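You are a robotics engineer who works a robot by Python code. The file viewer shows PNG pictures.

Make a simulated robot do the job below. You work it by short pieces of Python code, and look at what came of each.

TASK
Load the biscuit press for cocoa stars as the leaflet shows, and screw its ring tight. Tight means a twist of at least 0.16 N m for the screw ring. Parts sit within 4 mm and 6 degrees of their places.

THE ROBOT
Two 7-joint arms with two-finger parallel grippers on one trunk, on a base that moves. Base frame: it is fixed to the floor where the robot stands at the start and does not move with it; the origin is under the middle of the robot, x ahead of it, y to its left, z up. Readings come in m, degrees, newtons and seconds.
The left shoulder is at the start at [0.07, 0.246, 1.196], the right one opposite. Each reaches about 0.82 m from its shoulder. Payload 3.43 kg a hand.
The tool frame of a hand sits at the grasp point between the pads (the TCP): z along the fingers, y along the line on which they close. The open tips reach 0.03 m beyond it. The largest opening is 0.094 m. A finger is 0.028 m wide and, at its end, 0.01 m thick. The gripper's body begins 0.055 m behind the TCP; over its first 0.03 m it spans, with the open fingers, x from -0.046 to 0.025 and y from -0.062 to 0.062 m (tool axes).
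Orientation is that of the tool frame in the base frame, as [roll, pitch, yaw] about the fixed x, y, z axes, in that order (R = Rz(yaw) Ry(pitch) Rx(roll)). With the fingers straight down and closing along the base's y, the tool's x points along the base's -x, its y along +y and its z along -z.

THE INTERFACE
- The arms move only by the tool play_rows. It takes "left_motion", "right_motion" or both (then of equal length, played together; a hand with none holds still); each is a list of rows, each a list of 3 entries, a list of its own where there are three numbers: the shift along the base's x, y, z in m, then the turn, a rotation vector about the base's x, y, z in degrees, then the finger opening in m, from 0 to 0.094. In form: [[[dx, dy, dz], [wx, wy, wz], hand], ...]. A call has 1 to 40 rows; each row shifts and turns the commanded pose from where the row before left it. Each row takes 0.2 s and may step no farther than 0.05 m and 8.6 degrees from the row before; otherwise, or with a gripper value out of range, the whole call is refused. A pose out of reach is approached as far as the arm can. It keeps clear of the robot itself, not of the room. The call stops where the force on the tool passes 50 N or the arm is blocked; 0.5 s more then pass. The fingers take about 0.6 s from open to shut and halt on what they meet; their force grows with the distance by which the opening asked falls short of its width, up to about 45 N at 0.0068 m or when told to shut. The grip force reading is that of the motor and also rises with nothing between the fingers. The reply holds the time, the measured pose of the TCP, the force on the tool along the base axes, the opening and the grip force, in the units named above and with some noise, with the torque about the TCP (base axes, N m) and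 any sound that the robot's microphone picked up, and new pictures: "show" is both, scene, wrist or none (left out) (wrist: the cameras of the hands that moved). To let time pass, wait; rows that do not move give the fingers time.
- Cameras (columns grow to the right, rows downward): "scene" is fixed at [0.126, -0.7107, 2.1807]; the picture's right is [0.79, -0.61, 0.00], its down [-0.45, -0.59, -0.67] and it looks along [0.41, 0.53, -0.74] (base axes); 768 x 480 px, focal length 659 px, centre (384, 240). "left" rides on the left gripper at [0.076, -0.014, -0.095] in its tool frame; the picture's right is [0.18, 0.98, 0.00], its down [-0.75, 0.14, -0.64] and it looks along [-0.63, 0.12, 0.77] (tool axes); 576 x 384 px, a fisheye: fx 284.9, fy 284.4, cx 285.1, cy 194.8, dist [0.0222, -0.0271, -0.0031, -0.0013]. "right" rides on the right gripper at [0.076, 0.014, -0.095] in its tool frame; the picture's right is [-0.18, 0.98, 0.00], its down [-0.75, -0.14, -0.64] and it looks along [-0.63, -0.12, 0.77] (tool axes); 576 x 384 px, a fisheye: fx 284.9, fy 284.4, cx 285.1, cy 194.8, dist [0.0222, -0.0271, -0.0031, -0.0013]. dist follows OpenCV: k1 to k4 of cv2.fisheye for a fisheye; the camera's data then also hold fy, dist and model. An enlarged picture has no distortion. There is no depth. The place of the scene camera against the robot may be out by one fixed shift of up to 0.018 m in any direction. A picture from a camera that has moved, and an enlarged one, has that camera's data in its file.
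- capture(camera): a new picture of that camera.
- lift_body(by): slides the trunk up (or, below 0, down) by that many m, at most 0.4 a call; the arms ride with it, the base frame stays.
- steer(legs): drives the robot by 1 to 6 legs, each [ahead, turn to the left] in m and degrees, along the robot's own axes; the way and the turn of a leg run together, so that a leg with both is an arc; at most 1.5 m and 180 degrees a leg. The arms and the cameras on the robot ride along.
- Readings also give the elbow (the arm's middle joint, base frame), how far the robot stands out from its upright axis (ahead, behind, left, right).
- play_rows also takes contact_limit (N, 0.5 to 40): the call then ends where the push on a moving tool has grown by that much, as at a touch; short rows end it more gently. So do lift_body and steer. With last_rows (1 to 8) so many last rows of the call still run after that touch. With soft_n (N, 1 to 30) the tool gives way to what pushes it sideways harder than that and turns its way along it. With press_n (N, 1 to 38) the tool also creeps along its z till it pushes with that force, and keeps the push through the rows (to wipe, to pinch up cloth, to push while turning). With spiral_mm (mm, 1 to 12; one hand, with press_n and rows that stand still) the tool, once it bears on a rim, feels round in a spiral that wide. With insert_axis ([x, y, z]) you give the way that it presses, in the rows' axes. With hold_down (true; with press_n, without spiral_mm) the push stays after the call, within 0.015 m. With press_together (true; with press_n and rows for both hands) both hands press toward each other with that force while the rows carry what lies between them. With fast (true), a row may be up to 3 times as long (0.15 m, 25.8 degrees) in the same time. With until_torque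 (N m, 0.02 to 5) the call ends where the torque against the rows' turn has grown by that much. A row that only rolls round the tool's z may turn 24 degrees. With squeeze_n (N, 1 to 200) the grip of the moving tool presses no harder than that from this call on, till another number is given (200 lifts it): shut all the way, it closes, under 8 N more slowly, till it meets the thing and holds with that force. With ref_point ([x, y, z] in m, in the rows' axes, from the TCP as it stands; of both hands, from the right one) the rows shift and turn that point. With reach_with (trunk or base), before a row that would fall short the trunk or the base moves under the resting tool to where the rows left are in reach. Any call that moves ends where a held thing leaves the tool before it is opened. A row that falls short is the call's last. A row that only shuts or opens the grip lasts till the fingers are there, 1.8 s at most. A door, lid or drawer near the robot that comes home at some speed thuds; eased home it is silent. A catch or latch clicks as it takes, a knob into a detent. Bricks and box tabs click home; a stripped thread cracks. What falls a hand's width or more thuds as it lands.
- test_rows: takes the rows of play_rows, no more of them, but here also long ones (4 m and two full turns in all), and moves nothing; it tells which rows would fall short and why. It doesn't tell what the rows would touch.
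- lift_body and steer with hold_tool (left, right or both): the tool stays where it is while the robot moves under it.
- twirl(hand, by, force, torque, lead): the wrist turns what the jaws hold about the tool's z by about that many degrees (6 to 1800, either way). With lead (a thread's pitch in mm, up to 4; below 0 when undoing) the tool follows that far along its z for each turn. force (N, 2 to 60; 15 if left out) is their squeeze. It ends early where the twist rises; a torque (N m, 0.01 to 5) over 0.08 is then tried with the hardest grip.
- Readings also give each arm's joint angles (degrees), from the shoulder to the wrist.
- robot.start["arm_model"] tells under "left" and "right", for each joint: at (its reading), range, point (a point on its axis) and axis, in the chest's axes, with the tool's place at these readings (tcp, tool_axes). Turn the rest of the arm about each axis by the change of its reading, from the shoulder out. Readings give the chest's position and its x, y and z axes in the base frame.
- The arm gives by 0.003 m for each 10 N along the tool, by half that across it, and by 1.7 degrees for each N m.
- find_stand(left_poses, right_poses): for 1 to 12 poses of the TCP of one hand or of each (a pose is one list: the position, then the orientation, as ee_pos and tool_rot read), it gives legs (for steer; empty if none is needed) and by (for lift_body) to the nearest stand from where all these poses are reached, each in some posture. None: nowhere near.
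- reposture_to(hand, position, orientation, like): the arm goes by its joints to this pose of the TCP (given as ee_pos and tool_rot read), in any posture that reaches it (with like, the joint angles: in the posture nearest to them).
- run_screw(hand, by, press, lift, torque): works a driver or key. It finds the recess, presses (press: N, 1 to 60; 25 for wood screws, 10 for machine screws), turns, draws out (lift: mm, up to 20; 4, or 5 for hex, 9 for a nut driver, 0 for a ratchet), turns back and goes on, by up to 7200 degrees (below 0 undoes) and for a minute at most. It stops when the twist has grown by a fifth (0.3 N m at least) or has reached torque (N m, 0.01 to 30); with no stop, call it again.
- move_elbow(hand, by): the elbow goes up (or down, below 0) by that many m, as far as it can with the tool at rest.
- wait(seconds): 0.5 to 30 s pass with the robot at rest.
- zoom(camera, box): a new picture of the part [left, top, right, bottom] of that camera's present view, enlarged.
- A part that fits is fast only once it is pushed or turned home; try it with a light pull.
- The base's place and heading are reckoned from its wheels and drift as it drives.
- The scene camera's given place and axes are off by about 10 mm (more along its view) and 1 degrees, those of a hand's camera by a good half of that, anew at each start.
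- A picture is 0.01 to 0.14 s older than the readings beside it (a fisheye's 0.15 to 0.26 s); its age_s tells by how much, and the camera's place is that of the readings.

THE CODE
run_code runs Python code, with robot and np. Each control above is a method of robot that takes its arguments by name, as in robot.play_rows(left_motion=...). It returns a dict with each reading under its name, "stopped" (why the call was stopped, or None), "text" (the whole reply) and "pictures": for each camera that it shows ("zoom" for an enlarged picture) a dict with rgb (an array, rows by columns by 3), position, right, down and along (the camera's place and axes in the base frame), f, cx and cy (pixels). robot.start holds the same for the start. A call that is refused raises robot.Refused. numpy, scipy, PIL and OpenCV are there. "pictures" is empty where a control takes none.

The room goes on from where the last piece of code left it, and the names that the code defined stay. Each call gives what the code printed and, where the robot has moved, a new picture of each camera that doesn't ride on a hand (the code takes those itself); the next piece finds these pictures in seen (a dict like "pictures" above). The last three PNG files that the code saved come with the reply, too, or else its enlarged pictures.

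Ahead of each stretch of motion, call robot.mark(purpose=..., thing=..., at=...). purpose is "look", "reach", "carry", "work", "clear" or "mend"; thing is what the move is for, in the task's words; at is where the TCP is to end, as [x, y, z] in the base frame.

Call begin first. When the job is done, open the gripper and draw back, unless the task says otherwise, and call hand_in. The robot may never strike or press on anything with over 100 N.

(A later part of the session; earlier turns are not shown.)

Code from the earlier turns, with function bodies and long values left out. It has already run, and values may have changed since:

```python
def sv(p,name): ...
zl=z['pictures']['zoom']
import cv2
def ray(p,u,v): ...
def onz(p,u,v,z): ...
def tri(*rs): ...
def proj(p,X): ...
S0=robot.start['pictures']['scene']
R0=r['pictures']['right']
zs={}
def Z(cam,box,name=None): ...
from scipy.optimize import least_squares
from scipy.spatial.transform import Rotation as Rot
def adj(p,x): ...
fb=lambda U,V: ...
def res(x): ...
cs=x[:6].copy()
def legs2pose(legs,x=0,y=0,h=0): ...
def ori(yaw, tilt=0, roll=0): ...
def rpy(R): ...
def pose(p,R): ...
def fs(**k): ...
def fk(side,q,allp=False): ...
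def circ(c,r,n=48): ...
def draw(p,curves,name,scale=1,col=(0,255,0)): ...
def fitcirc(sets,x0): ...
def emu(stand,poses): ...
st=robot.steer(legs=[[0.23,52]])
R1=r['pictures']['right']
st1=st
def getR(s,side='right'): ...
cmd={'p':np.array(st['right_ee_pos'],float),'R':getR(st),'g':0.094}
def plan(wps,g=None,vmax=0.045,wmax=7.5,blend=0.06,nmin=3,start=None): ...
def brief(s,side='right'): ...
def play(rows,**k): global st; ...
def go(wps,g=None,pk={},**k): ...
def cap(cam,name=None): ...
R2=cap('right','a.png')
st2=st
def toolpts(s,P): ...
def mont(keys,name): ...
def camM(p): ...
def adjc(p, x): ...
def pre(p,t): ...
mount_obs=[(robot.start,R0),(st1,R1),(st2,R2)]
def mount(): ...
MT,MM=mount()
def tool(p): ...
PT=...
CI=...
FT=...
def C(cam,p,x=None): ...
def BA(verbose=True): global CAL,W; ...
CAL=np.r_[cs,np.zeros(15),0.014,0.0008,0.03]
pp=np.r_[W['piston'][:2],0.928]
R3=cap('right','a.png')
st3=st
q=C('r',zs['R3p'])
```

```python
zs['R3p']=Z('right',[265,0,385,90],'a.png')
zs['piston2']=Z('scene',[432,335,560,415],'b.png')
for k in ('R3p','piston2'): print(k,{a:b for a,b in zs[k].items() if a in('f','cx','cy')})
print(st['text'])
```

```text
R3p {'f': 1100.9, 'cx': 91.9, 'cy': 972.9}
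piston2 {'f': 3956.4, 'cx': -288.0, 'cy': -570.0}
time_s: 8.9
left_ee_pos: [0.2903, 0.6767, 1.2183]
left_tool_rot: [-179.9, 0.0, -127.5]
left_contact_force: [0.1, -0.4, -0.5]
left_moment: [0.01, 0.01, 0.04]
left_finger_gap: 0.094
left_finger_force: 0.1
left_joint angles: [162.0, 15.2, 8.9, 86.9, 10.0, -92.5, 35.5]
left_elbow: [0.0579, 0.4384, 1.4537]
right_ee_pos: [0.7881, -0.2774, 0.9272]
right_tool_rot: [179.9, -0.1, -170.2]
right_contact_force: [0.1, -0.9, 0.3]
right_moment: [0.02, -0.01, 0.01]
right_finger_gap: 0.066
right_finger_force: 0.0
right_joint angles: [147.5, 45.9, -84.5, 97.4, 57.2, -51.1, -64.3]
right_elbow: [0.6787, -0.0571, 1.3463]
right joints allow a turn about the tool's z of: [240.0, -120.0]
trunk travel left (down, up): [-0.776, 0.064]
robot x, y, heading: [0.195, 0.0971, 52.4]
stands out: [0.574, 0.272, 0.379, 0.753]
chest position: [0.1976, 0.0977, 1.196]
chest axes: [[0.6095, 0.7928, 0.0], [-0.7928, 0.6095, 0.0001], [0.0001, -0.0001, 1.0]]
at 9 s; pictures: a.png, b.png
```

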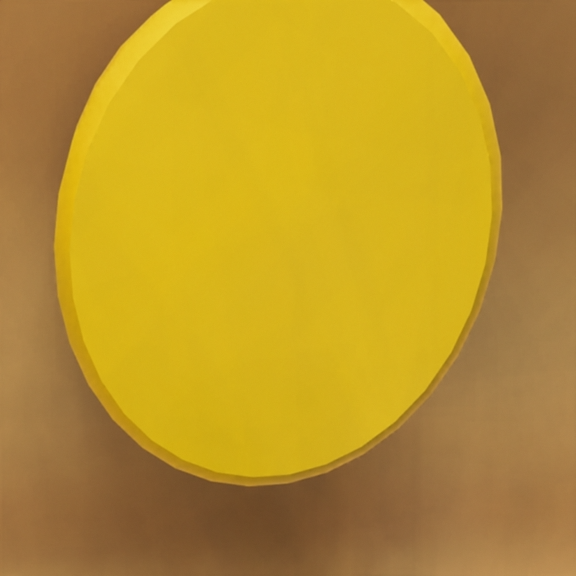

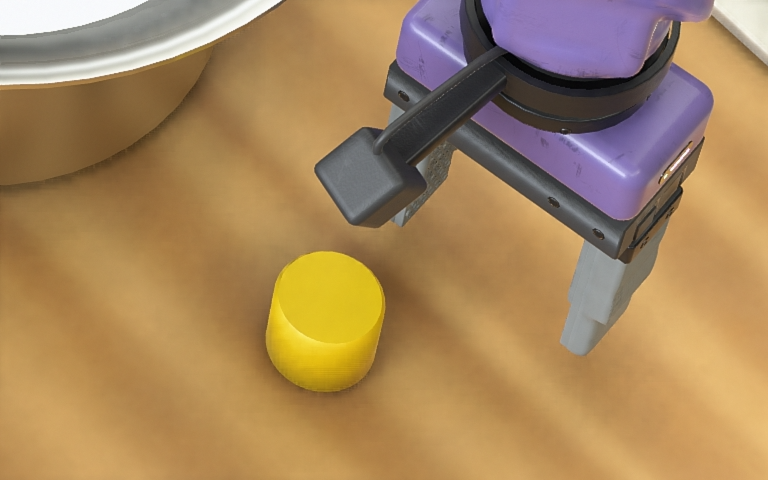

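```python
CI['piston2']=([0.722,-0.268,0.913,0.018],[('r',zs['R3p'],[(70,250),(492,190),(255,477),(120,420),(410,400),(125,70)]),('s',zs['piston2'],[(279,292),(326,251),(382,300),(334,343)])])
FT+=[('s',zs['piston2'],R3,1,1,0.066,401,226),('s',zs['piston2'],R3,1,-1,0.066,560,342)]
BA(False)
zb=Z('scene',[345,230,515,370]);
b,e=fitcirc([(C('s',S0),[(361,288),(499,296),(428,238),(432,348),(380,252),(480,330)]),(C('r',R2),[(485,215),(497,130),(512,70),(527,10),(535,281),(497,262)])],[0.72,-0.07,1.03,0.14]);print(b,e)
draw(C('s',zb),[circ(b[:3],b[3],120)],'a.png');draw(C('r',R2),[circ(b[:3],b[3],120)],'b.png',2)
print('dist to rim',np.linalg.norm(W['piston2'][:2]-b[:2])-b[3])
print('piston in tool',tool(R3)[1].T@(W['piston2'][:3]-tool(R3)[0]))
G=C('s',zs['grip1']);tp,tR=tool(R1)
for u,v in [(243,100),(531,100),(250,160),(523,160),(286,10),(492,10),(196,180),(564,180)]:
    o,d=ray(G,u,v);o=tR.T@(o-tp);d=tR.T@d;xx=0.0 if v<50 else 0.024;print(o+d*(xx-o[0])/d[0])
```

```text
cost 31.49003287092691 250
[('prior', 3.6), ('prior', 1.8), ('prior', 1.8), ('t1r', 1.8), ('pistons', 1.6), ('mouths', 1.8), ('piston2r', 2.7), ('piston2s', 3.7)]
[ 11.6104  30.7739 -33.7728] [ 0.0284  0.5746 -0.3541] +- [3.3627 3.5182 2.7453]
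[2.3638 2.1177 6.3177] [-0.3128  0.3995 -0.1086] +- [1.8885 1.4497 2.0954]
[5.074  2.5446 0.8335] [ 0.0258 -0.6496 -0.2625] +- [0.4837 0.4914 0.9054]
[-0.0014  0.0005  0.0027  0.0137  0.0011  0.03  ]
fun [ 0.7698 -0.4689  0.9117  0.0297] [0.7 0.5 1.  0.2]
piston [ 0.7891 -0.2784  0.9123  0.018 ] [0.7 0.3 1.7 0.2]
mouth [0.635  0.519  1.0706 0.0251] [1.1 1.1 1.5 0.2]
piston2 [ 0.727  -0.2569  0.9107  0.0183] [0.6 0.4 1.4 0.2]
[ 0.73   -0.0579  1.0329  0.1469] 0.004427220701029466
dist to rim 0.05217427580390008
piston in tool [0.0586 0.0318 0.0182]
[ 0.024   0.0495 -0.1039]
[ 0.024  -0.0473 -0.1029]
[ 0.024   0.0464 -0.0787]
[ 0.024  -0.0465 -0.0777]
[ 0.      0.0347 -0.1228]
[ 0.     -0.0346 -0.1221]
[ 0.024   0.0647 -0.0704]
[ 0.024  -0.0612 -0.069 ]
at 9 s; pictures: a.png, b.png
```

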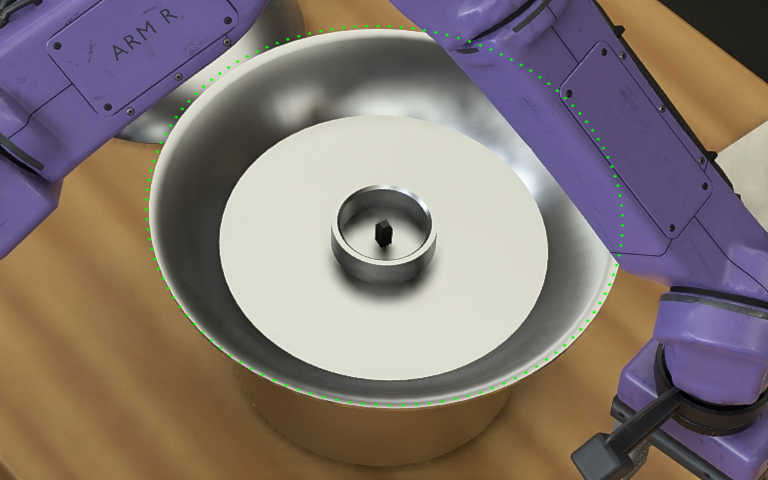

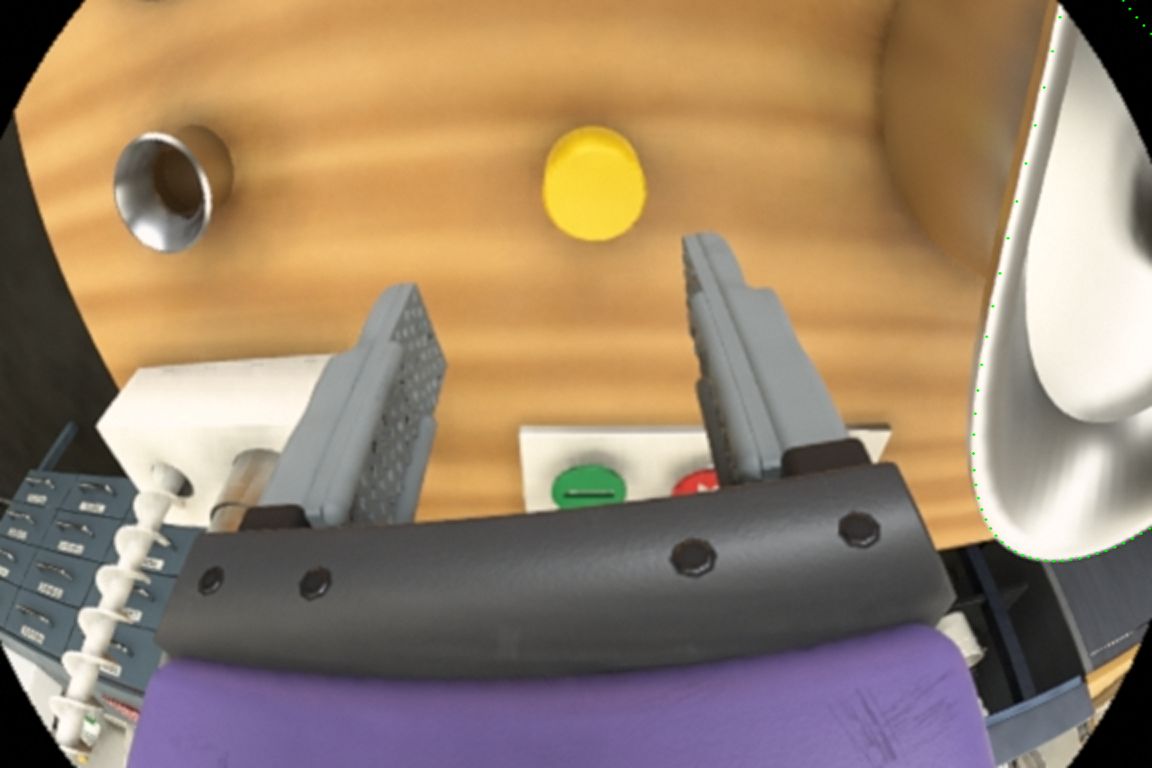

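```python
BOWL=b.copy()
rim=np.concatenate([circ(b[:3],b[3],180),circ(b[:3]-[0,0,0.03],b[3]-0.015,180)])
BOX=[([-0.046,-0.03,-0.125],[0.025,0.03,-0.055]),([-0.026,-0.052,-0.108],[0.026,0.052,-0.055]),([-0.04,-0.04,-0.22],[0.04,0.04,-0.1]),([0.03,0.0,-0.135],[0.105,0.035,-0.085]),([-0.016,-0.05,-0.055],[0.016,0.05,0.03])]
def clear(rows,pts):
    p=cmd['p'].copy();R=cmd['R'].copy();out=[]
    for d,w,g in rows:
        p=p+d;R=Rot.from_rotvec(w,degrees=True).as_matrix()@R;q=(pts-p)@R
        out.append(min(np.linalg.norm(np.maximum(0,np.maximum(np.array(lo)-q,q-np.array(hi))),axis=1).min() for lo,hi in BOX))
    return np.array(out)
Rg=ori(45,20)
gp=np.r_[W['piston2'][:2],0.902]-Rg[:,2]*0.024
print(gp,gp+Rg[:,2]*0.03)
wps=[(cmd['p']+[-0.008,-0.004,0.034],None,0.025),(gp+[0,0,0.036],ori(43,19),0.02),(gp,Rg)]
rows=plan(wps,vmax=0.025);print(len(rows),clear(rows,rim))
assert clear(rows,rim).min()>0.012
robot.mark(purpose='mend',thing='yellow piston',at=list(map(float,gp)))
go(wps,vmax=0.025)
R4=cap('right','a.png');st4=st;mount_obs.append((st4,R4));MT,MM=mount()
zs['R4p']=Z('right',[215,75,345,205])
q=C('r',zs['R4p']);draw(q,[circ(W['piston2'][:3],W['piston2'][3]),circ(np.r_[W['piston2'][:2],0.879],0.018)],'b.png')
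```

```text
[ 0.7212 -0.2627  0.9246] [ 0.7285 -0.2555  0.8964]
10 [0.0294 0.0309 0.028  0.022  0.0192 0.0214 0.0237 0.0272 0.0296 0.0304]
t 11.4 stop None 
 pos [0.7217, -0.2634, 0.9252] rot [180.0, 19.8, -135.1] F [-0.2, -0.4, 0.1] M [0.01, 0.02, 0.02] gap 0.066 0.1 
 q [152.0, 48.0, -97.5, 111.2, 91.8, -66.3, -131.9] elbow [0.6696, -0.0802, 1.3479] chest [0.1977, 0.0979, 1.1964]
  right joints allow a turn about the tool's z of [300.0, -40.0]
 cmd [ 0.7212 -0.2627  0.9246] err mm [ 0.4923 -0.6684  0.6474] deg [-0.1413  0.1415 -0.1   ]
at 11 s; pictures: scene, a.png, b.png
```

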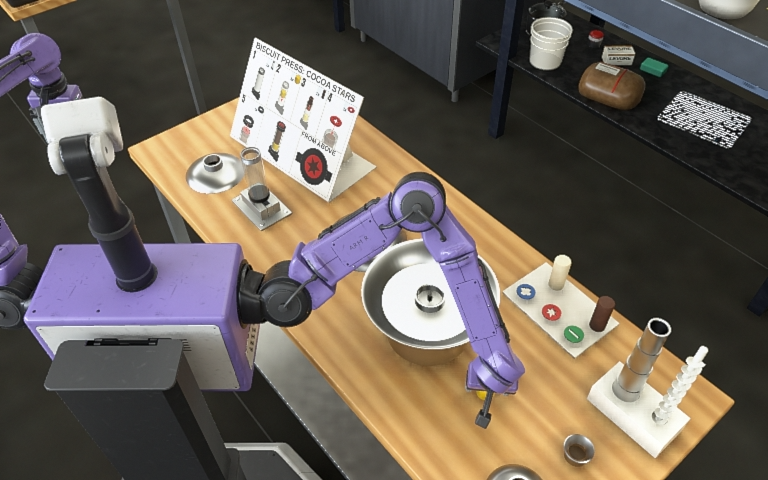

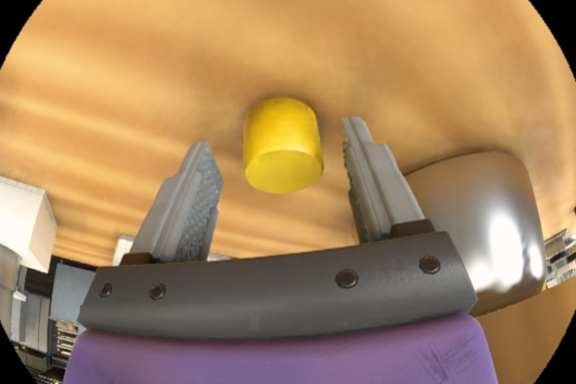

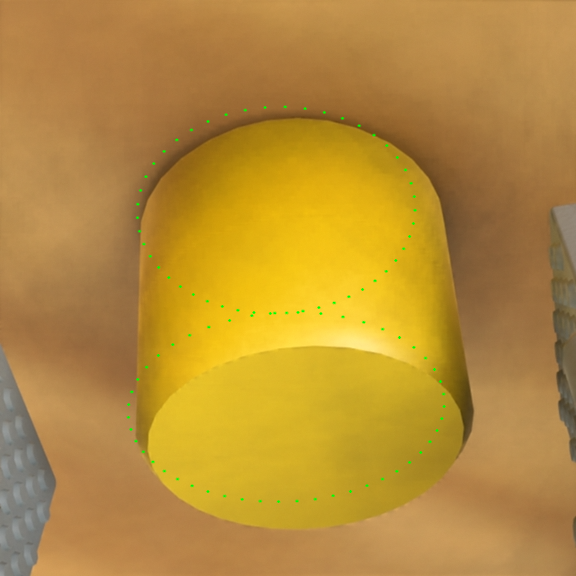

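```python
CI['piston2'][1].append(('r',zs['R4p'],[(148,446),(320,346),(463,425),(300,530),(205,374),(430,378),(195,506),(425,488)]))
BA(False)
tp,tR=tool(R4);print('piston top in tool',tR.T@(W['piston2'][:3]-tp),'tcp',tp)
q=C('r',zs['R4p']);draw(q,[circ(W['piston2'][:3],W['piston2'][3]),circ(np.r_[W['piston2'][:2],0.879],0.018)],'b.png')
q=C('r',zs['R3p']);draw(q,[circ(W['piston2'][:3],W['piston2'][3])],'a.png')
q=C('s',zs['piston2']);draw(q,[circ(W['piston2'][:3],W['piston2'][3])],'c.png')
```

```text
cost 42.91051216684556 258
[('prior', 3.8), ('prior', 1.6), ('t1r', 2.0), ('pistons', 1.8), ('mouths', 1.7), ('piston2r', 5.1), ('piston2s', 2.7), ('piston2r', 2.2), ('tips', 1.9)]
[ 12.479   29.8338 -37.0329] [ 0.1661  0.602  -0.3807] +- [3.3293 3.5151 2.7981]
[1.1601 2.0097 3.7473] [-0.3619  0.3363 -0.0594] +- [1.8625 1.4589 1.9791]
[ 5.0664  1.8508 -1.2688] [ 0.009  -0.611  -0.1782] +- [0.4692 0.5112 0.8843]
[-0.0012  0.0017  0.0017  0.0138  0.0014  0.0297]
fun [ 0.7677 -0.4679  0.9134  0.0296] [0.7 0.5 1.  0.2]
piston [ 0.7869 -0.2781  0.9145  0.0179] [0.7 0.3 1.6 0.2]
mouth [0.6343 0.5168 1.0733 0.025 ] [1.1 1.1 1.4 0.2]
piston2 [ 0.7239 -0.257   0.9159  0.0179] [0.4 0.3 0.5 0.2]
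piston top in tool [-0.0008  0.0029  0.0107] tcp [ 0.7229 -0.2622  0.9257]
at 11 s; pictures: b.png, a.png, c.png
```

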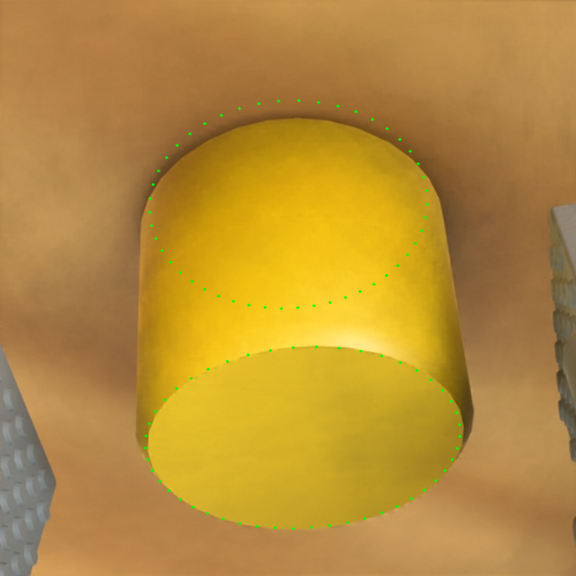

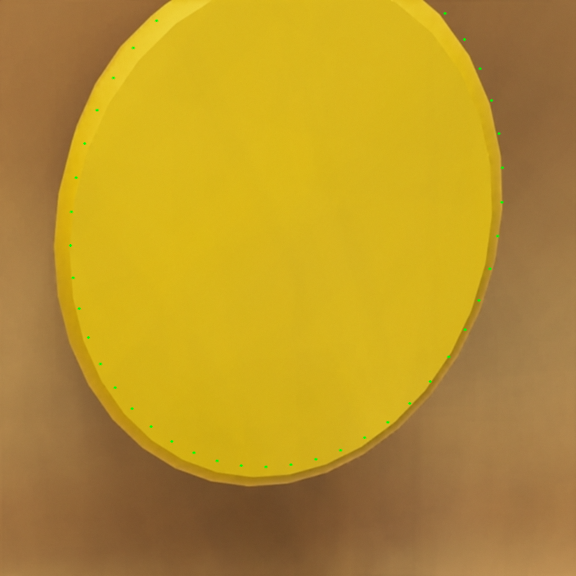

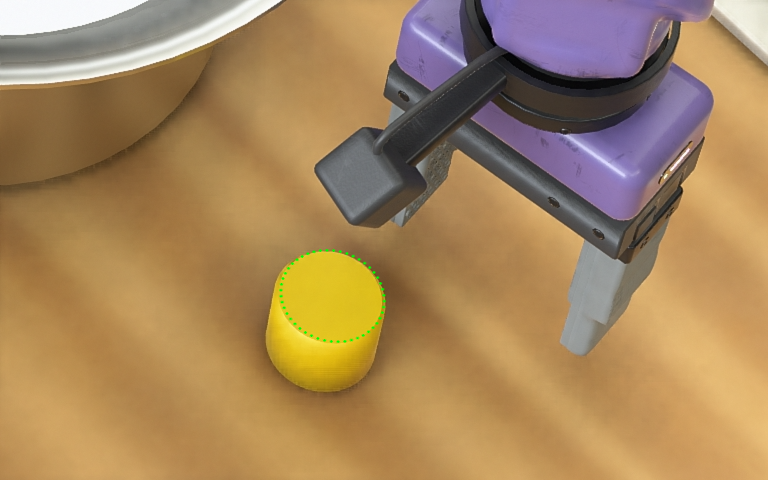

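```python
robot.mark(purpose='reach',thing='yellow piston',at=list(map(float,cmd['p'])))
d=cmd['R'][:,1]*0.0027+np.array([0,0,0.002])
play([[list(map(float,d)),[0,0,0],0.05],[[0,0,0],[0,0,0],0.0],[[0,0,0],[0,0,0],0.0]],squeeze_n=18)
R5=cap('right','a.png');st5=st;mount_obs.append((st5,R5));zs['R5p']=Z('right',[215,75,345,205],'b.png')
for s_,p in mount_obs: print(getR(s_).T@(p['position']-np.array(s_['right_ee_pos'])), 1000*(p['position']-getR(s_)@[0.076,0.014,-0.095]-np.array(s_['right_ee_pos'])))
Rb=ori(60,20)
off=Rg.T@(np.r_[W['piston2'][:2],0.881]-cmd['p'])
hov=W['mouth'][:3]+[0,0,0.045]-Rb@off
wps=[(cmd['p']+[0,-0.012,0.2],ori(45,20),0.08),([0.80,0.1,1.17],None,0.25),(hov,Rb)]
rows=plan(wps);print(len(rows),clear(rows,rim),hov,robot.test_rows(right_motion=rows)['text'])
```

```text
t 13.6 stop None 
 pos [0.7202, -0.261, 0.927] rot [-179.9, 19.8, -135.1] F [0.1, -0.4, 1.0] M [0.03, 0.01, -0.01] gap 0.0375 16.1 
 q [152.0, 47.4, -97.5, 111.9, 91.7, -66.3, -132.1] elbow [0.6686, -0.0778, 1.3525] chest [0.1977, 0.0977, 1.1965]
  left_mean force [-0.12, 0.11, -0.1]
  right_mean force [0.06, 0.07, 0.46]
  right joints allow a turn about the tool's z of [300.0, -40.0]
 cmd [ 0.7193 -0.2608  0.9266] err mm [ 0.9015 -0.1776  0.4474] deg [-0.2078  0.0751 -0.134 ]
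[ 0.0788  0.0155 -0.0957] [-2.7659  1.5     0.6675]
[ 0.0774  0.0152 -0.0953] [-1.8263 -0.3964  0.3328]
[ 0.0778  0.0147 -0.0945] [-1.9178  0.3754 -0.4568]
[ 0.0762  0.0138 -0.0967] [-0.1178 -0.2246  1.7432]
[ 0.0754  0.0148 -0.0954] [-0.2721  0.873   0.5604]
[ 0.0772  0.0139 -0.0969] [-1.161  -1.3503  1.3835]
25 [0.0259 0.0208 0.0249 0.0144 0.0357 0.0579 0.0696 0.0753 0.0913 0.1084
 0.1109 0.0979 0.0953 0.0982 0.1112 0.1348 0.165  0.1992 0.2353 0.2654
 0.2987 0.3344 0.3609 0.3772 0.3826] [0.6309 0.5118 1.1638] right hand would fall short: row 14, 15, 16, 17, 18, 19, 20, 21, 22, 23, 24, 25 (row 14: joint 2, 5 at its end (1 is at the shoulder); short by 0.026 m and 0.0 degrees; another posture of the arm reaches the last pose; with reach_with the robot looks for a place from which the rows are in reach)
at 14 s; pictures: scene, a.png, b.png
```

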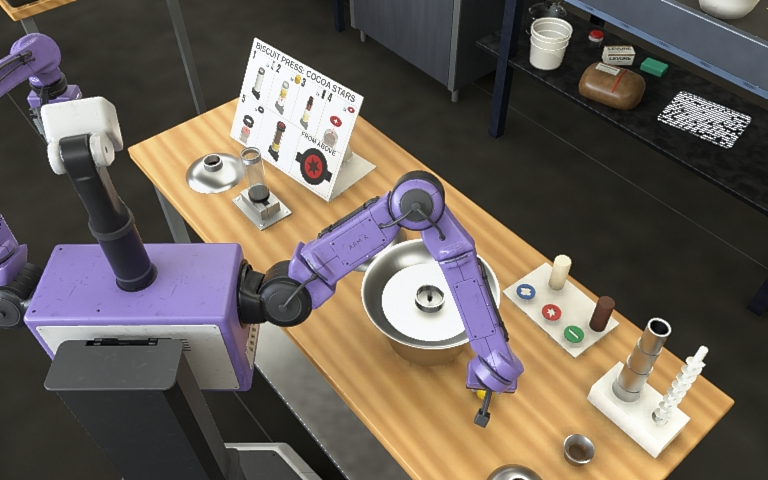

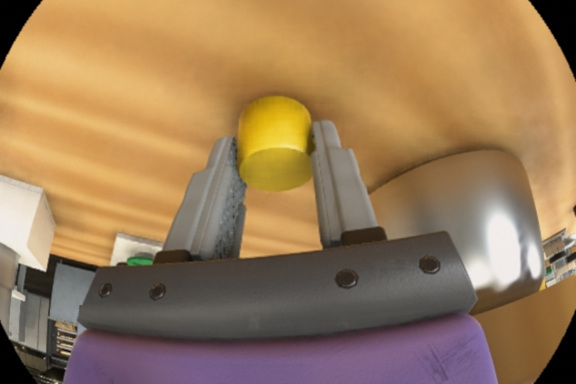

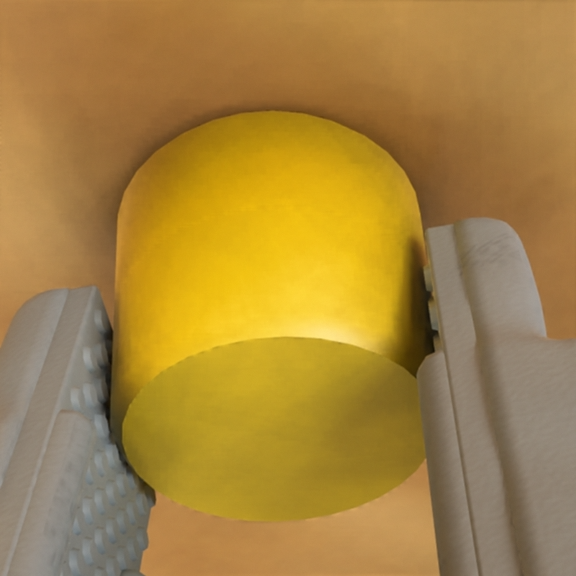

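```python
import itertools
for mid,ym,yb in itertools.product([(0.86,0.1),(0.92,0.1),(0.97,0.1)],(10,30,50),(45,70)):
    Rb=ori(yb,20);hov=W['mouth'][:3]+[0,0,0.045]-Rb@off
    wps=[(cmd['p']+[0.03,-0.02,0.2],ori(35,20),0.07),([*mid,1.17],ori(ym,20),0.25),(hov,Rb)]
    rows=plan(wps);print(mid,ym,yb,len(rows),round(clear(rows,rim).min(),3),robot.test_rows(right_motion=rows)['text'][:150])
```

```text
(0.86, 0.1) 10 45 26 0.015 right hand would fall short: row 15, 16, 17, 18, 19, 20, 21, 22, 23, 24, 25, 26 (row 15: the arm would meet the robot's body; short by 0.027 m and 1.0
(0.86, 0.1) 10 70 26 0.015 right hand would fall short: row 15, 16, 17, 18, 19, 20, 21, 22, 23, 24, 25, 26 (row 15: the arm would meet the robot's body; short by 0.025 m and 2.0
(0.86, 0.1) 30 45 26 0.015 right hand would fall short: row 15, 16, 17, 18, 19, 20, 21, 22, 23, 24, 25, 26 (row 15: joint 2, 5 at its end (1 is at the shoulder); short by 0.007 
(0.86, 0.1) 30 70 26 0.015 right hand would fall short: row 15, 16, 17, 18, 19, 20, 21, 22, 23, 24, 25, 26 (row 15: joint 2, 5 at its end (1 is at the shoulder); short by 0.006 
(0.86, 0.1) 50 45 26 0.015 right hand would fall short: row 16, 17, 18, 19, 20, 21, 22, 23, 24, 25, 26 (row 16: joint 2, 5 at its end (1 is at the shoulder); short by 0.047 m an
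(0.86, 0.1) 50 70 26 0.015 right hand would fall short: row 16, 17, 18, 19, 20, 21, 22, 23, 24, 25, 26 (row 16: joint 2, 5 at its end (1 is at the shoulder); short by 0.045 m an
(0.92, 0.1) 10 45 27 0.015 right hand would fall short: row 17, 18, 19, 20, 21, 22, 23, 24, 25, 26, 27 (row 17: the arm would meet the robot's body; short by 0.032 m and 2.0 deg
(0.92, 0.1) 10 70 27 0.015 right hand would fall short: row 17, 18, 19, 20, 21, 22, 23, 24, 25, 26, 27 (row 17: the arm would meet the robot's body; short by 0.025 m and 3.0 deg
(0.92, 0.1) 30 45 27 0.015 right hand would fall short: row 17, 18, 19, 20, 21, 22, 23, 24, 25, 26, 27 (row 17: joint 2, 5 at its end (1 is at the shoulder); short by 0.021 m an
(0.92, 0.1) 30 70 27 0.015 right hand would fall short: row 17, 18, 19, 20, 21, 22, 23, 24, 25, 26, 27 (row 17: joint 2, 5 at its end (1 is at the shoulder); short by 0.019 m an
(0.92, 0.1) 50 45 27 0.015 right hand would fall short: row 17, 18, 19, 20, 21, 22, 23, 24, 25, 26, 27 (row 17: joint 2, 5 at its end (1 is at the shoulder); short by 0.018 m an
(0.92, 0.1) 50 70 27 0.015 every row is in reach
(0.97, 0.1) 10 45 28 0.015 right hand would fall short: row 18, 19, 20, 21, 22, 23, 24, 25, 26, 27, 28 (row 18: the arm would meet the robot's body; short by 0.004 m and 0.0 deg
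(0.97, 0.1) 10 70 28 0.016 right hand would fall short: row 19, 20, 21, 22, 23, 24, 25, 26, 27, 28 (row 19: joint 2, 5 at its end (1 is at the shoulder); short by 0.04 m and 5.0
(0.97, 0.1) 30 45 28 0.015 right hand would fall short: row 19, 20, 21, 22, 23, 24, 25, 26, 27, 28 (row 19: joint 2, 5 at its end (1 is at the shoulder); short by 0.043 m and 1.
(0.97, 0.1) 30 70 28 0.016 every row is in reach
(0.97, 0.1) 50 45 28 0.015 right hand would fall short: row 19 (row 19: the arm would meet the robot's body; short by 0.031 m and 0.0 degrees; another posture of the arm reaches
(0.97, 0.1) 50 70 28 0.016 every row is in reach
at 14 s; pictures: scene
```

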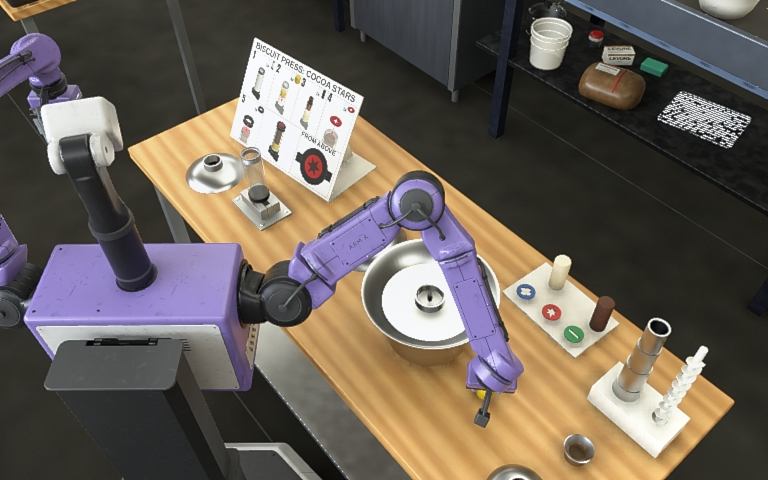

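```python
def chest(s): return np.array(s['chest position']),np.array(s['chest axes']).T
def fkw(q,s=None):
    cp,cR=chest(s or st);P,R,pts=fk('right',q,True);return cp+cR@P,cR@R,[cp+cR@a for a in pts]
def err6(q,p,R):
    P,Q,_=fkw(q);return np.r_[p-P,Rot.from_matrix(R@Q.T).as_rotvec()]
def ik(p,R,q,it=30):
    q=np.array(q,float)
    for _ in range(it):
        e=err6(q,p,R)
        if np.linalg.norm(e)<1e-5:break
        J=np.stack([(e-err6(q+np.eye(7)[i]*0.01,p,R))/np.radians(0.01) for i in range(7)],1)
        dq=J.T@np.linalg.solve(J@J.T+1e-4*np.eye(6),e);q+=np.degrees(dq)*min(1,0.2/np.abs(dq).max())
    return q
def sim(rows,q=None,start=None):
    q=np.array(st['right_joint angles'] if q is None else q);c=start or cmd;p=c['p'].copy();R=c['R'].copy();out=[]
    for d,w,g in rows:
        p=p+d;R=Rot.from_rotvec(w,degrees=True).as_matrix()@R;q=ik(p,R,q);out.append(q.copy())
    return np.array(out)
print(fkw(st['right_joint angles'])[0],st['right_ee_pos'])
Rb=ori(70,20);hov=W['mouth'][:3]+[0,0,0.045]-Rb@off
wps=[(cmd['p']+[0.03,-0.02,0.2],ori(35,20),0.07),([0.92,0.1,1.17],ori(50,20),0.25),(hov,Rb)]
Q=sim(plan(wps));print(np.round(Q[::2]))
for j3 in (-90,-60,-30,0,20):
    f=lambda q:np.r_[err6(q,hov,Rb)*1000,q[2]-j3]
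    q=least_squares(f,[140,0,j3,80,20,-70,0]).x;print(np.round(q),fkw(q)[2][3])
```

```text
[ 0.719  -0.2604  0.928 ] [0.7202, -0.261, 0.927]
[[ 152.   46.  -98.  112.   91.  -67. -130.]
 [ 152.   38. -103.  112.   88.  -74. -119.]
 [ 153.   29. -109.  109.   84.  -84. -102.]
 [ 149.   18. -103.  111.   83.  -87.  -90.]
 [ 145.    8.  -94.  113.   85.  -86.  -82.]
 [ 142.    0.  -85.  111.   87.  -86.  -74.]
 [ 140.   -7.  -77.  109.   89.  -85.  -65.]
 [ 139.  -16.  -70.  108.   91.  -85.  -57.]
 [ 139.  -26.  -64.  108.   93.  -85.  -49.]
 [ 141.  -35.  -57.  107.   95.  -86.  -42.]
 [ 143.  -44.  -51.  105.   98.  -87.  -33.]
 [ 143.  -50.  -45.   98.  100.  -87.  -24.]
 [ 142.  -53.  -42.   89.  100.  -88.  -16.]
 [ 141.  -53.  -42.   85.  100.  -87.  -13.]]
[ 108.  -61.  -90.   85.  132. -111.   -4.] [0.3407 0.2737 1.2461]
[129. -58. -60.  85. 113. -97. -10.] [0.3378 0.2588 1.2951]
[148. -47. -30.  85.  89. -80. -13.] [0.3553 0.2315 1.3581]
[156. -23.   0.  85.  45. -60.  -3.] [0.4304 0.1795 1.4279]
[152.  -2.  20.  85.   5. -56.  20.] [0.5176 0.142  1.4387]
at 14 s; pictures: none, as the robot has not moved
```

```python
lift=[(cmd['p']+[0.01,-0.03,0.22],ori(45,20))]
q0=sim(plan(lift))[-1];print(np.round(q0))
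q1=least_squares(lambda q:np.r_[err6(q,hov,Rb)*1000,q[2]-20],[150,0,20,80,20,-70,0]).x
for t in np.linspace(0,1,11):
    P,R,pts=fkw(q0+t*(q1-q0));print(P,np.round(np.degrees(np.arccos((R@Rg.T)[2,2]))),pts[3])
for mid,ym,yb,zz in itertools.product([(0.88,0.15),(0.95,0.15)],(50,65),(70,85),(1.13,1.22)):
    Rb_=ori(yb,20);hov_=W['mouth'][:3]+[0,0,0.045]-Rb_@off
    wps=[(cmd['p']+[0.03,-0.03,0.21],ori(45,20),0.06),([*mid,zz],ori(ym,20),0.25),(hov_,Rb_)]
    rows=plan(wps);print(mid,ym,yb,zz,len(rows),round(clear(rows,rim).min(),3),robot.test_rows(right_motion=rows)['text'][:150])
```

```text
[ 157.   27. -116.  102.   81.  -96. -100.]
code30:5: RuntimeWarning: invalid value encountered in arccos
  P,R,pts=fkw(q0+t*(q1-q0));print(P,np.round(np.degrees(np.arccos((R@Rg.T)[2,2]))),pts[3])
[ 0.7293 -0.2908  1.1466] nan [ 0.6107 -0.0253  1.4272]
[ 0.7802 -0.233   1.1296] 6.0 [ 0.6089 -0.0103  1.4299]
[ 0.8229 -0.1655  1.1185] 11.0 [0.6059 0.006  1.4324]
[ 0.8554 -0.0895  1.1125] 15.0 [0.6014 0.0235 1.4348]
[ 0.8757 -0.0061  1.1108] 16.0 [0.5951 0.0418 1.4368]
[0.8817 0.0832 1.1127] 17.0 [0.5868 0.0604 1.4384]
[0.8711 0.1762 1.1177] 16.0 [0.5765 0.0788 1.4396]
[0.8416 0.27   1.1253] 14.0 [0.5642 0.0966 1.4402]
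[0.7919 0.3605 1.1354] 10.0 [0.5501 0.1134 1.4402]
[0.7215 0.4427 1.148 ] 6.0 [0.5344 0.1286 1.4397]
[0.6318 0.5113 1.1638] nan [0.5176 0.142  1.4387]
(0.88, 0.15) 50 70 1.13 27 0.022 every row is in reach
(0.88, 0.15) 50 70 1.22 27 0.022 right hand would fall short: row 17, 18, 19, 20, 21, 22, 23, 24, 25, 26, 27 (row 17: joint 2, 5 at its end (1 is at the shoulder); short by 0.021 m an
(0.88, 0.15) 50 85 1.13 27 0.023 every row is in reach
(0.88, 0.15) 50 85 1.22 27 0.022 right hand would fall short: row 17, 18, 19, 20, 21, 22, 23, 24, 25, 26, 27 (row 17: joint 2, 5 at its end (1 is at the shoulder); short by 0.02 m and
(0.88, 0.15) 65 70 1.13 27 0.022 every row is in reach
(0.88, 0.15) 65 70 1.22 27 0.022 every row is in reach
(0.88, 0.15) 65 85 1.13 27 0.023 every row is in reach
(0.88, 0.15) 65 85 1.22 27 0.022 every row is in reach
(0.95, 0.15) 50 70 1.13 28 0.022 every row is in reach
(0.95, 0.15) 50 70 1.22 28 0.022 every row is in reach
(0.95, 0.15) 50 85 1.13 28 0.022 every row is in reach
(0.95, 0.15) 50 85 1.22 28 0.022 every row is in reach
(0.95, 0.15) 65 70 1.13 28 0.022 every row is in reach
(0.95, 0.15) 65 70 1.22 28 0.022 every row is in reach
(0.95, 0.15) 65 85 1.13 28 0.022 every row is in reach
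(0.95, 0.15) 65 85 1.22 28 0.022 every row is in reach
at 14 s; pictures: scene
```

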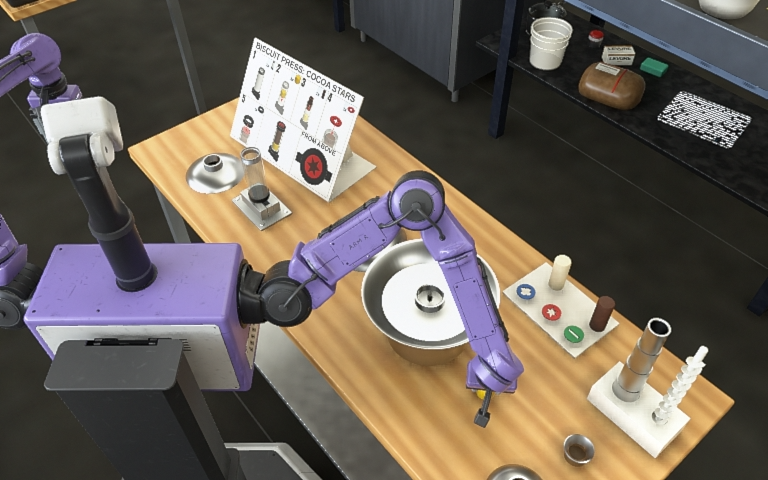

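```python
wps=[(cmd['p']+[0.025,-0.035,0.22],ori(45,20),0.06),([0.92,0.15,1.16],ori(65,20),0.25),(hov,Rb)]
robot.mark(purpose='carry',thing='yellow piston',at=list(map(float,hov-[0,0,0.058])))
go(wps)
R6=cap('right','a.png');st6=st;mount_obs.append((st6,R6));cmd6=dict(cmd)
zs['R6']=Z('right',[205,25,365,195],'b.png')
L6=cap('left');zs['L6']=Z('left',[0,95,70,215],'c.png')
```

```text
t 20.0 stop None 
 pos [0.6315, 0.5107, 1.1635] rot [-180.0, 19.9, -110.1] F [-0.1, 0.5, -0.9] M [-0.03, -0.05, 0.01] gap 0.0375 16.4 
 q [155.1, -12.1, 10.3, 85.0, 24.5, -56.6, 8.4] elbow [0.4724, 0.1556, 1.44] chest [0.1976, 0.0981, 1.1963]
  right joints allow a turn about the tool's z of [30.0, -240.0]
 cmd [0.6318 0.5113 1.1638] err mm [-0.2855 -0.6001 -0.3233] deg [-0.0939  0.0343 -0.1   ]
at 20 s; pictures: scene, a.png, b.png, c.png
```

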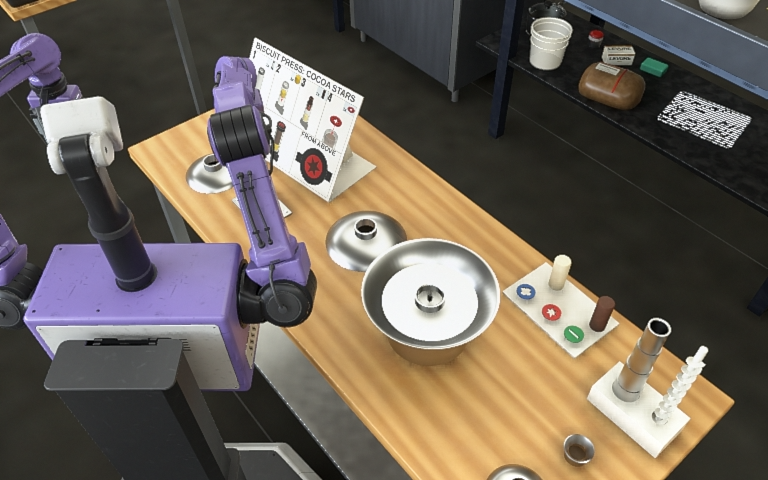

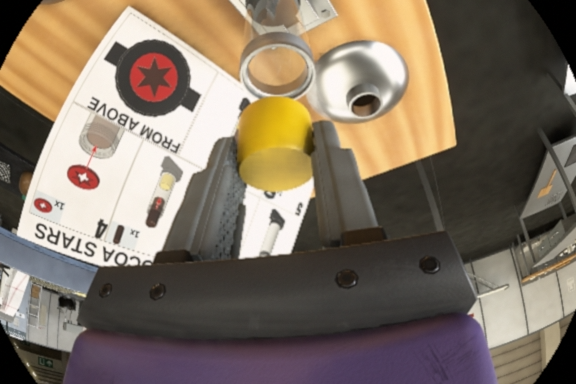

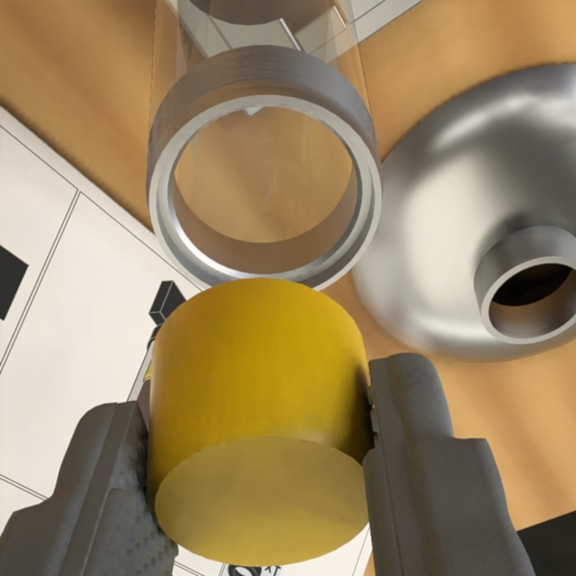

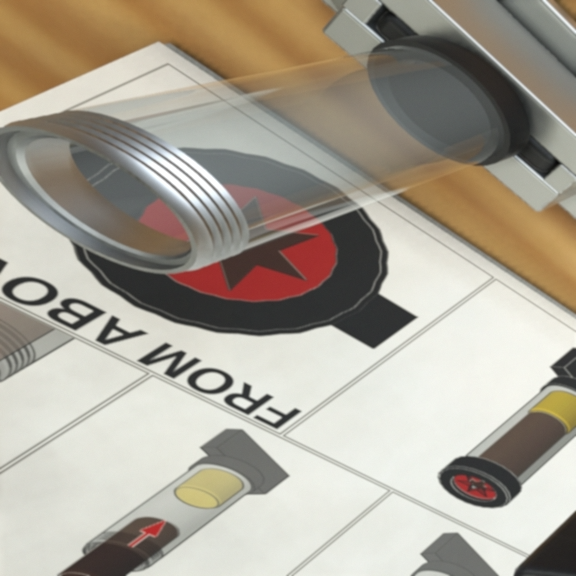

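```python
from scipy.ndimage import map_coordinates,gaussian_filter
def edges(q,curve,win=6,sig=1.0,mask=None):
    im=gaussian_filter(np.asarray(q['rgb']).astype(float),(sig,sig,0));uv=proj(q,curve);t=np.roll(uv,-1,0)-np.roll(uv,1,0);t/=np.linalg.norm(t,axis=1)[:,None];n=np.stack([t[:,1],-t[:,0]],1);out=[]
    s=np.arange(-win,win+0.01,0.25)
    for a,b in zip(uv,n):
        if not(win+2<a[0]<im.shape[1]-win-2 and win+2<a[1]<im.shape[0]-win-2) or (mask and not mask(*a)): continue
        P=a+s[:,None]*b;v=np.stack([map_coordinates(im[:,:,c],[P[:,1],P[:,0]],order=1) for c in range(3)],1)
        g=np.linalg.norm(v[4:]-v[:-4],axis=1);i=g.argmax()
        if g[i]>4 and 0<i<len(g)-1: out.append(tuple(P[i+2]))
    return out
def fitc(q,pts,x0,r=None,z=None):
    def full(x):
        x=list(x)
        if z is not None: x.insert(2,z)
        if r is not None: x.append(r)
        return np.array(x)
    def f(x):
        X=full(x);return np.array([np.linalg.norm(onz(q,u,v,X[2])[:2]-X[:2])-X[3] for u,v in pts])*1e4
    x0=[a for i,a in enumerate(x0) if not((i==2 and z is not None) or (i==3 and r is not None))]
    s=least_squares(f,x0,loss='cauchy',x_scale=0.001);return full(s.x),float(np.median(np.abs(s.fun))/10)
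def mark_pts(q,pts,curves,name):
    im=np.asarray(q['rgb']).astype(np.uint8).copy()
    for u,v in pts: cv2.circle(im,(int(round(u)),int(round(v))),1,(255,0,0),-1)
    q2=dict(q);q2['rgb']=im;draw(q2,curves,name)
zs['R6m']=Z('right',[232,26,322,110]);zs['R6p']=Z('right',[215,75,345,205]);zs['R6leaf']=Z('right',[90,0,230,130]);zs['R6b']=Z('right',[290,0,350,40])
q=C('r',zs['R6']);m0,_=fitc(q,[(148,200),(265,95),(383,195),(180,268),(350,268),(185,125),(345,122)],W['mouth'],r=0.025);print(m0)
q=C('r',zs['R6m']);pm=edges(q,circ(m0[:3],m0[3],72),6);m6,e=fitc(q,pm,m0,r=0.025);print('mouth',m6,e,'prior',W['mouth']);print(fitc(q,pm,m0,z=1.0733))
mark_pts(q,pm,[circ(m6[:3],0.025),circ(m6[:3],0.023),circ(m6[:3]-[0,0,0.005],0.02)],'a.png')
q=C('r',zs['R6']);p0,_=fitc(q,[(155,505),(265,438),(260,565),(195,455),(340,455),(190,549),(340,545)],[0.634,0.517,1.153,0.018],r=0.0179)
q=C('r',zs['R6p']);pp_=edges(q,circ(p0[:3],p0[3],72),4);p6,e=fitc(q,pp_,p0,r=0.0179);print('piston',p6,e)
mark_pts(q,pp_,[circ(p6[:3],p6[3]),circ(p6[:3]-[0,0,0.036],0.0179),circ(p6[:3]-[0,0,0.032],0.019)],'b.png')
mont(['R6leaf','R6b'],'c.png')
tp,tR=tool(R6);print(tR.T@(p6[:3]-tp))
```

```text
[0.6307 0.5214 1.0723 0.025 ]
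mouth [0.6305 0.5209 1.0731 0.025 ] 0.02534007341242414 prior [0.6343 0.5168 1.0733 0.025 ]
(array([0.6304, 0.5208, 1.0733, 0.025 ]), 0.025360309551074323)
piston [0.631  0.5153 1.1545 0.0179] 0.05777646164295893
[0.0006 0.0006 0.011 ]
at 20 s; pictures: a.png, b.png, c.png
```

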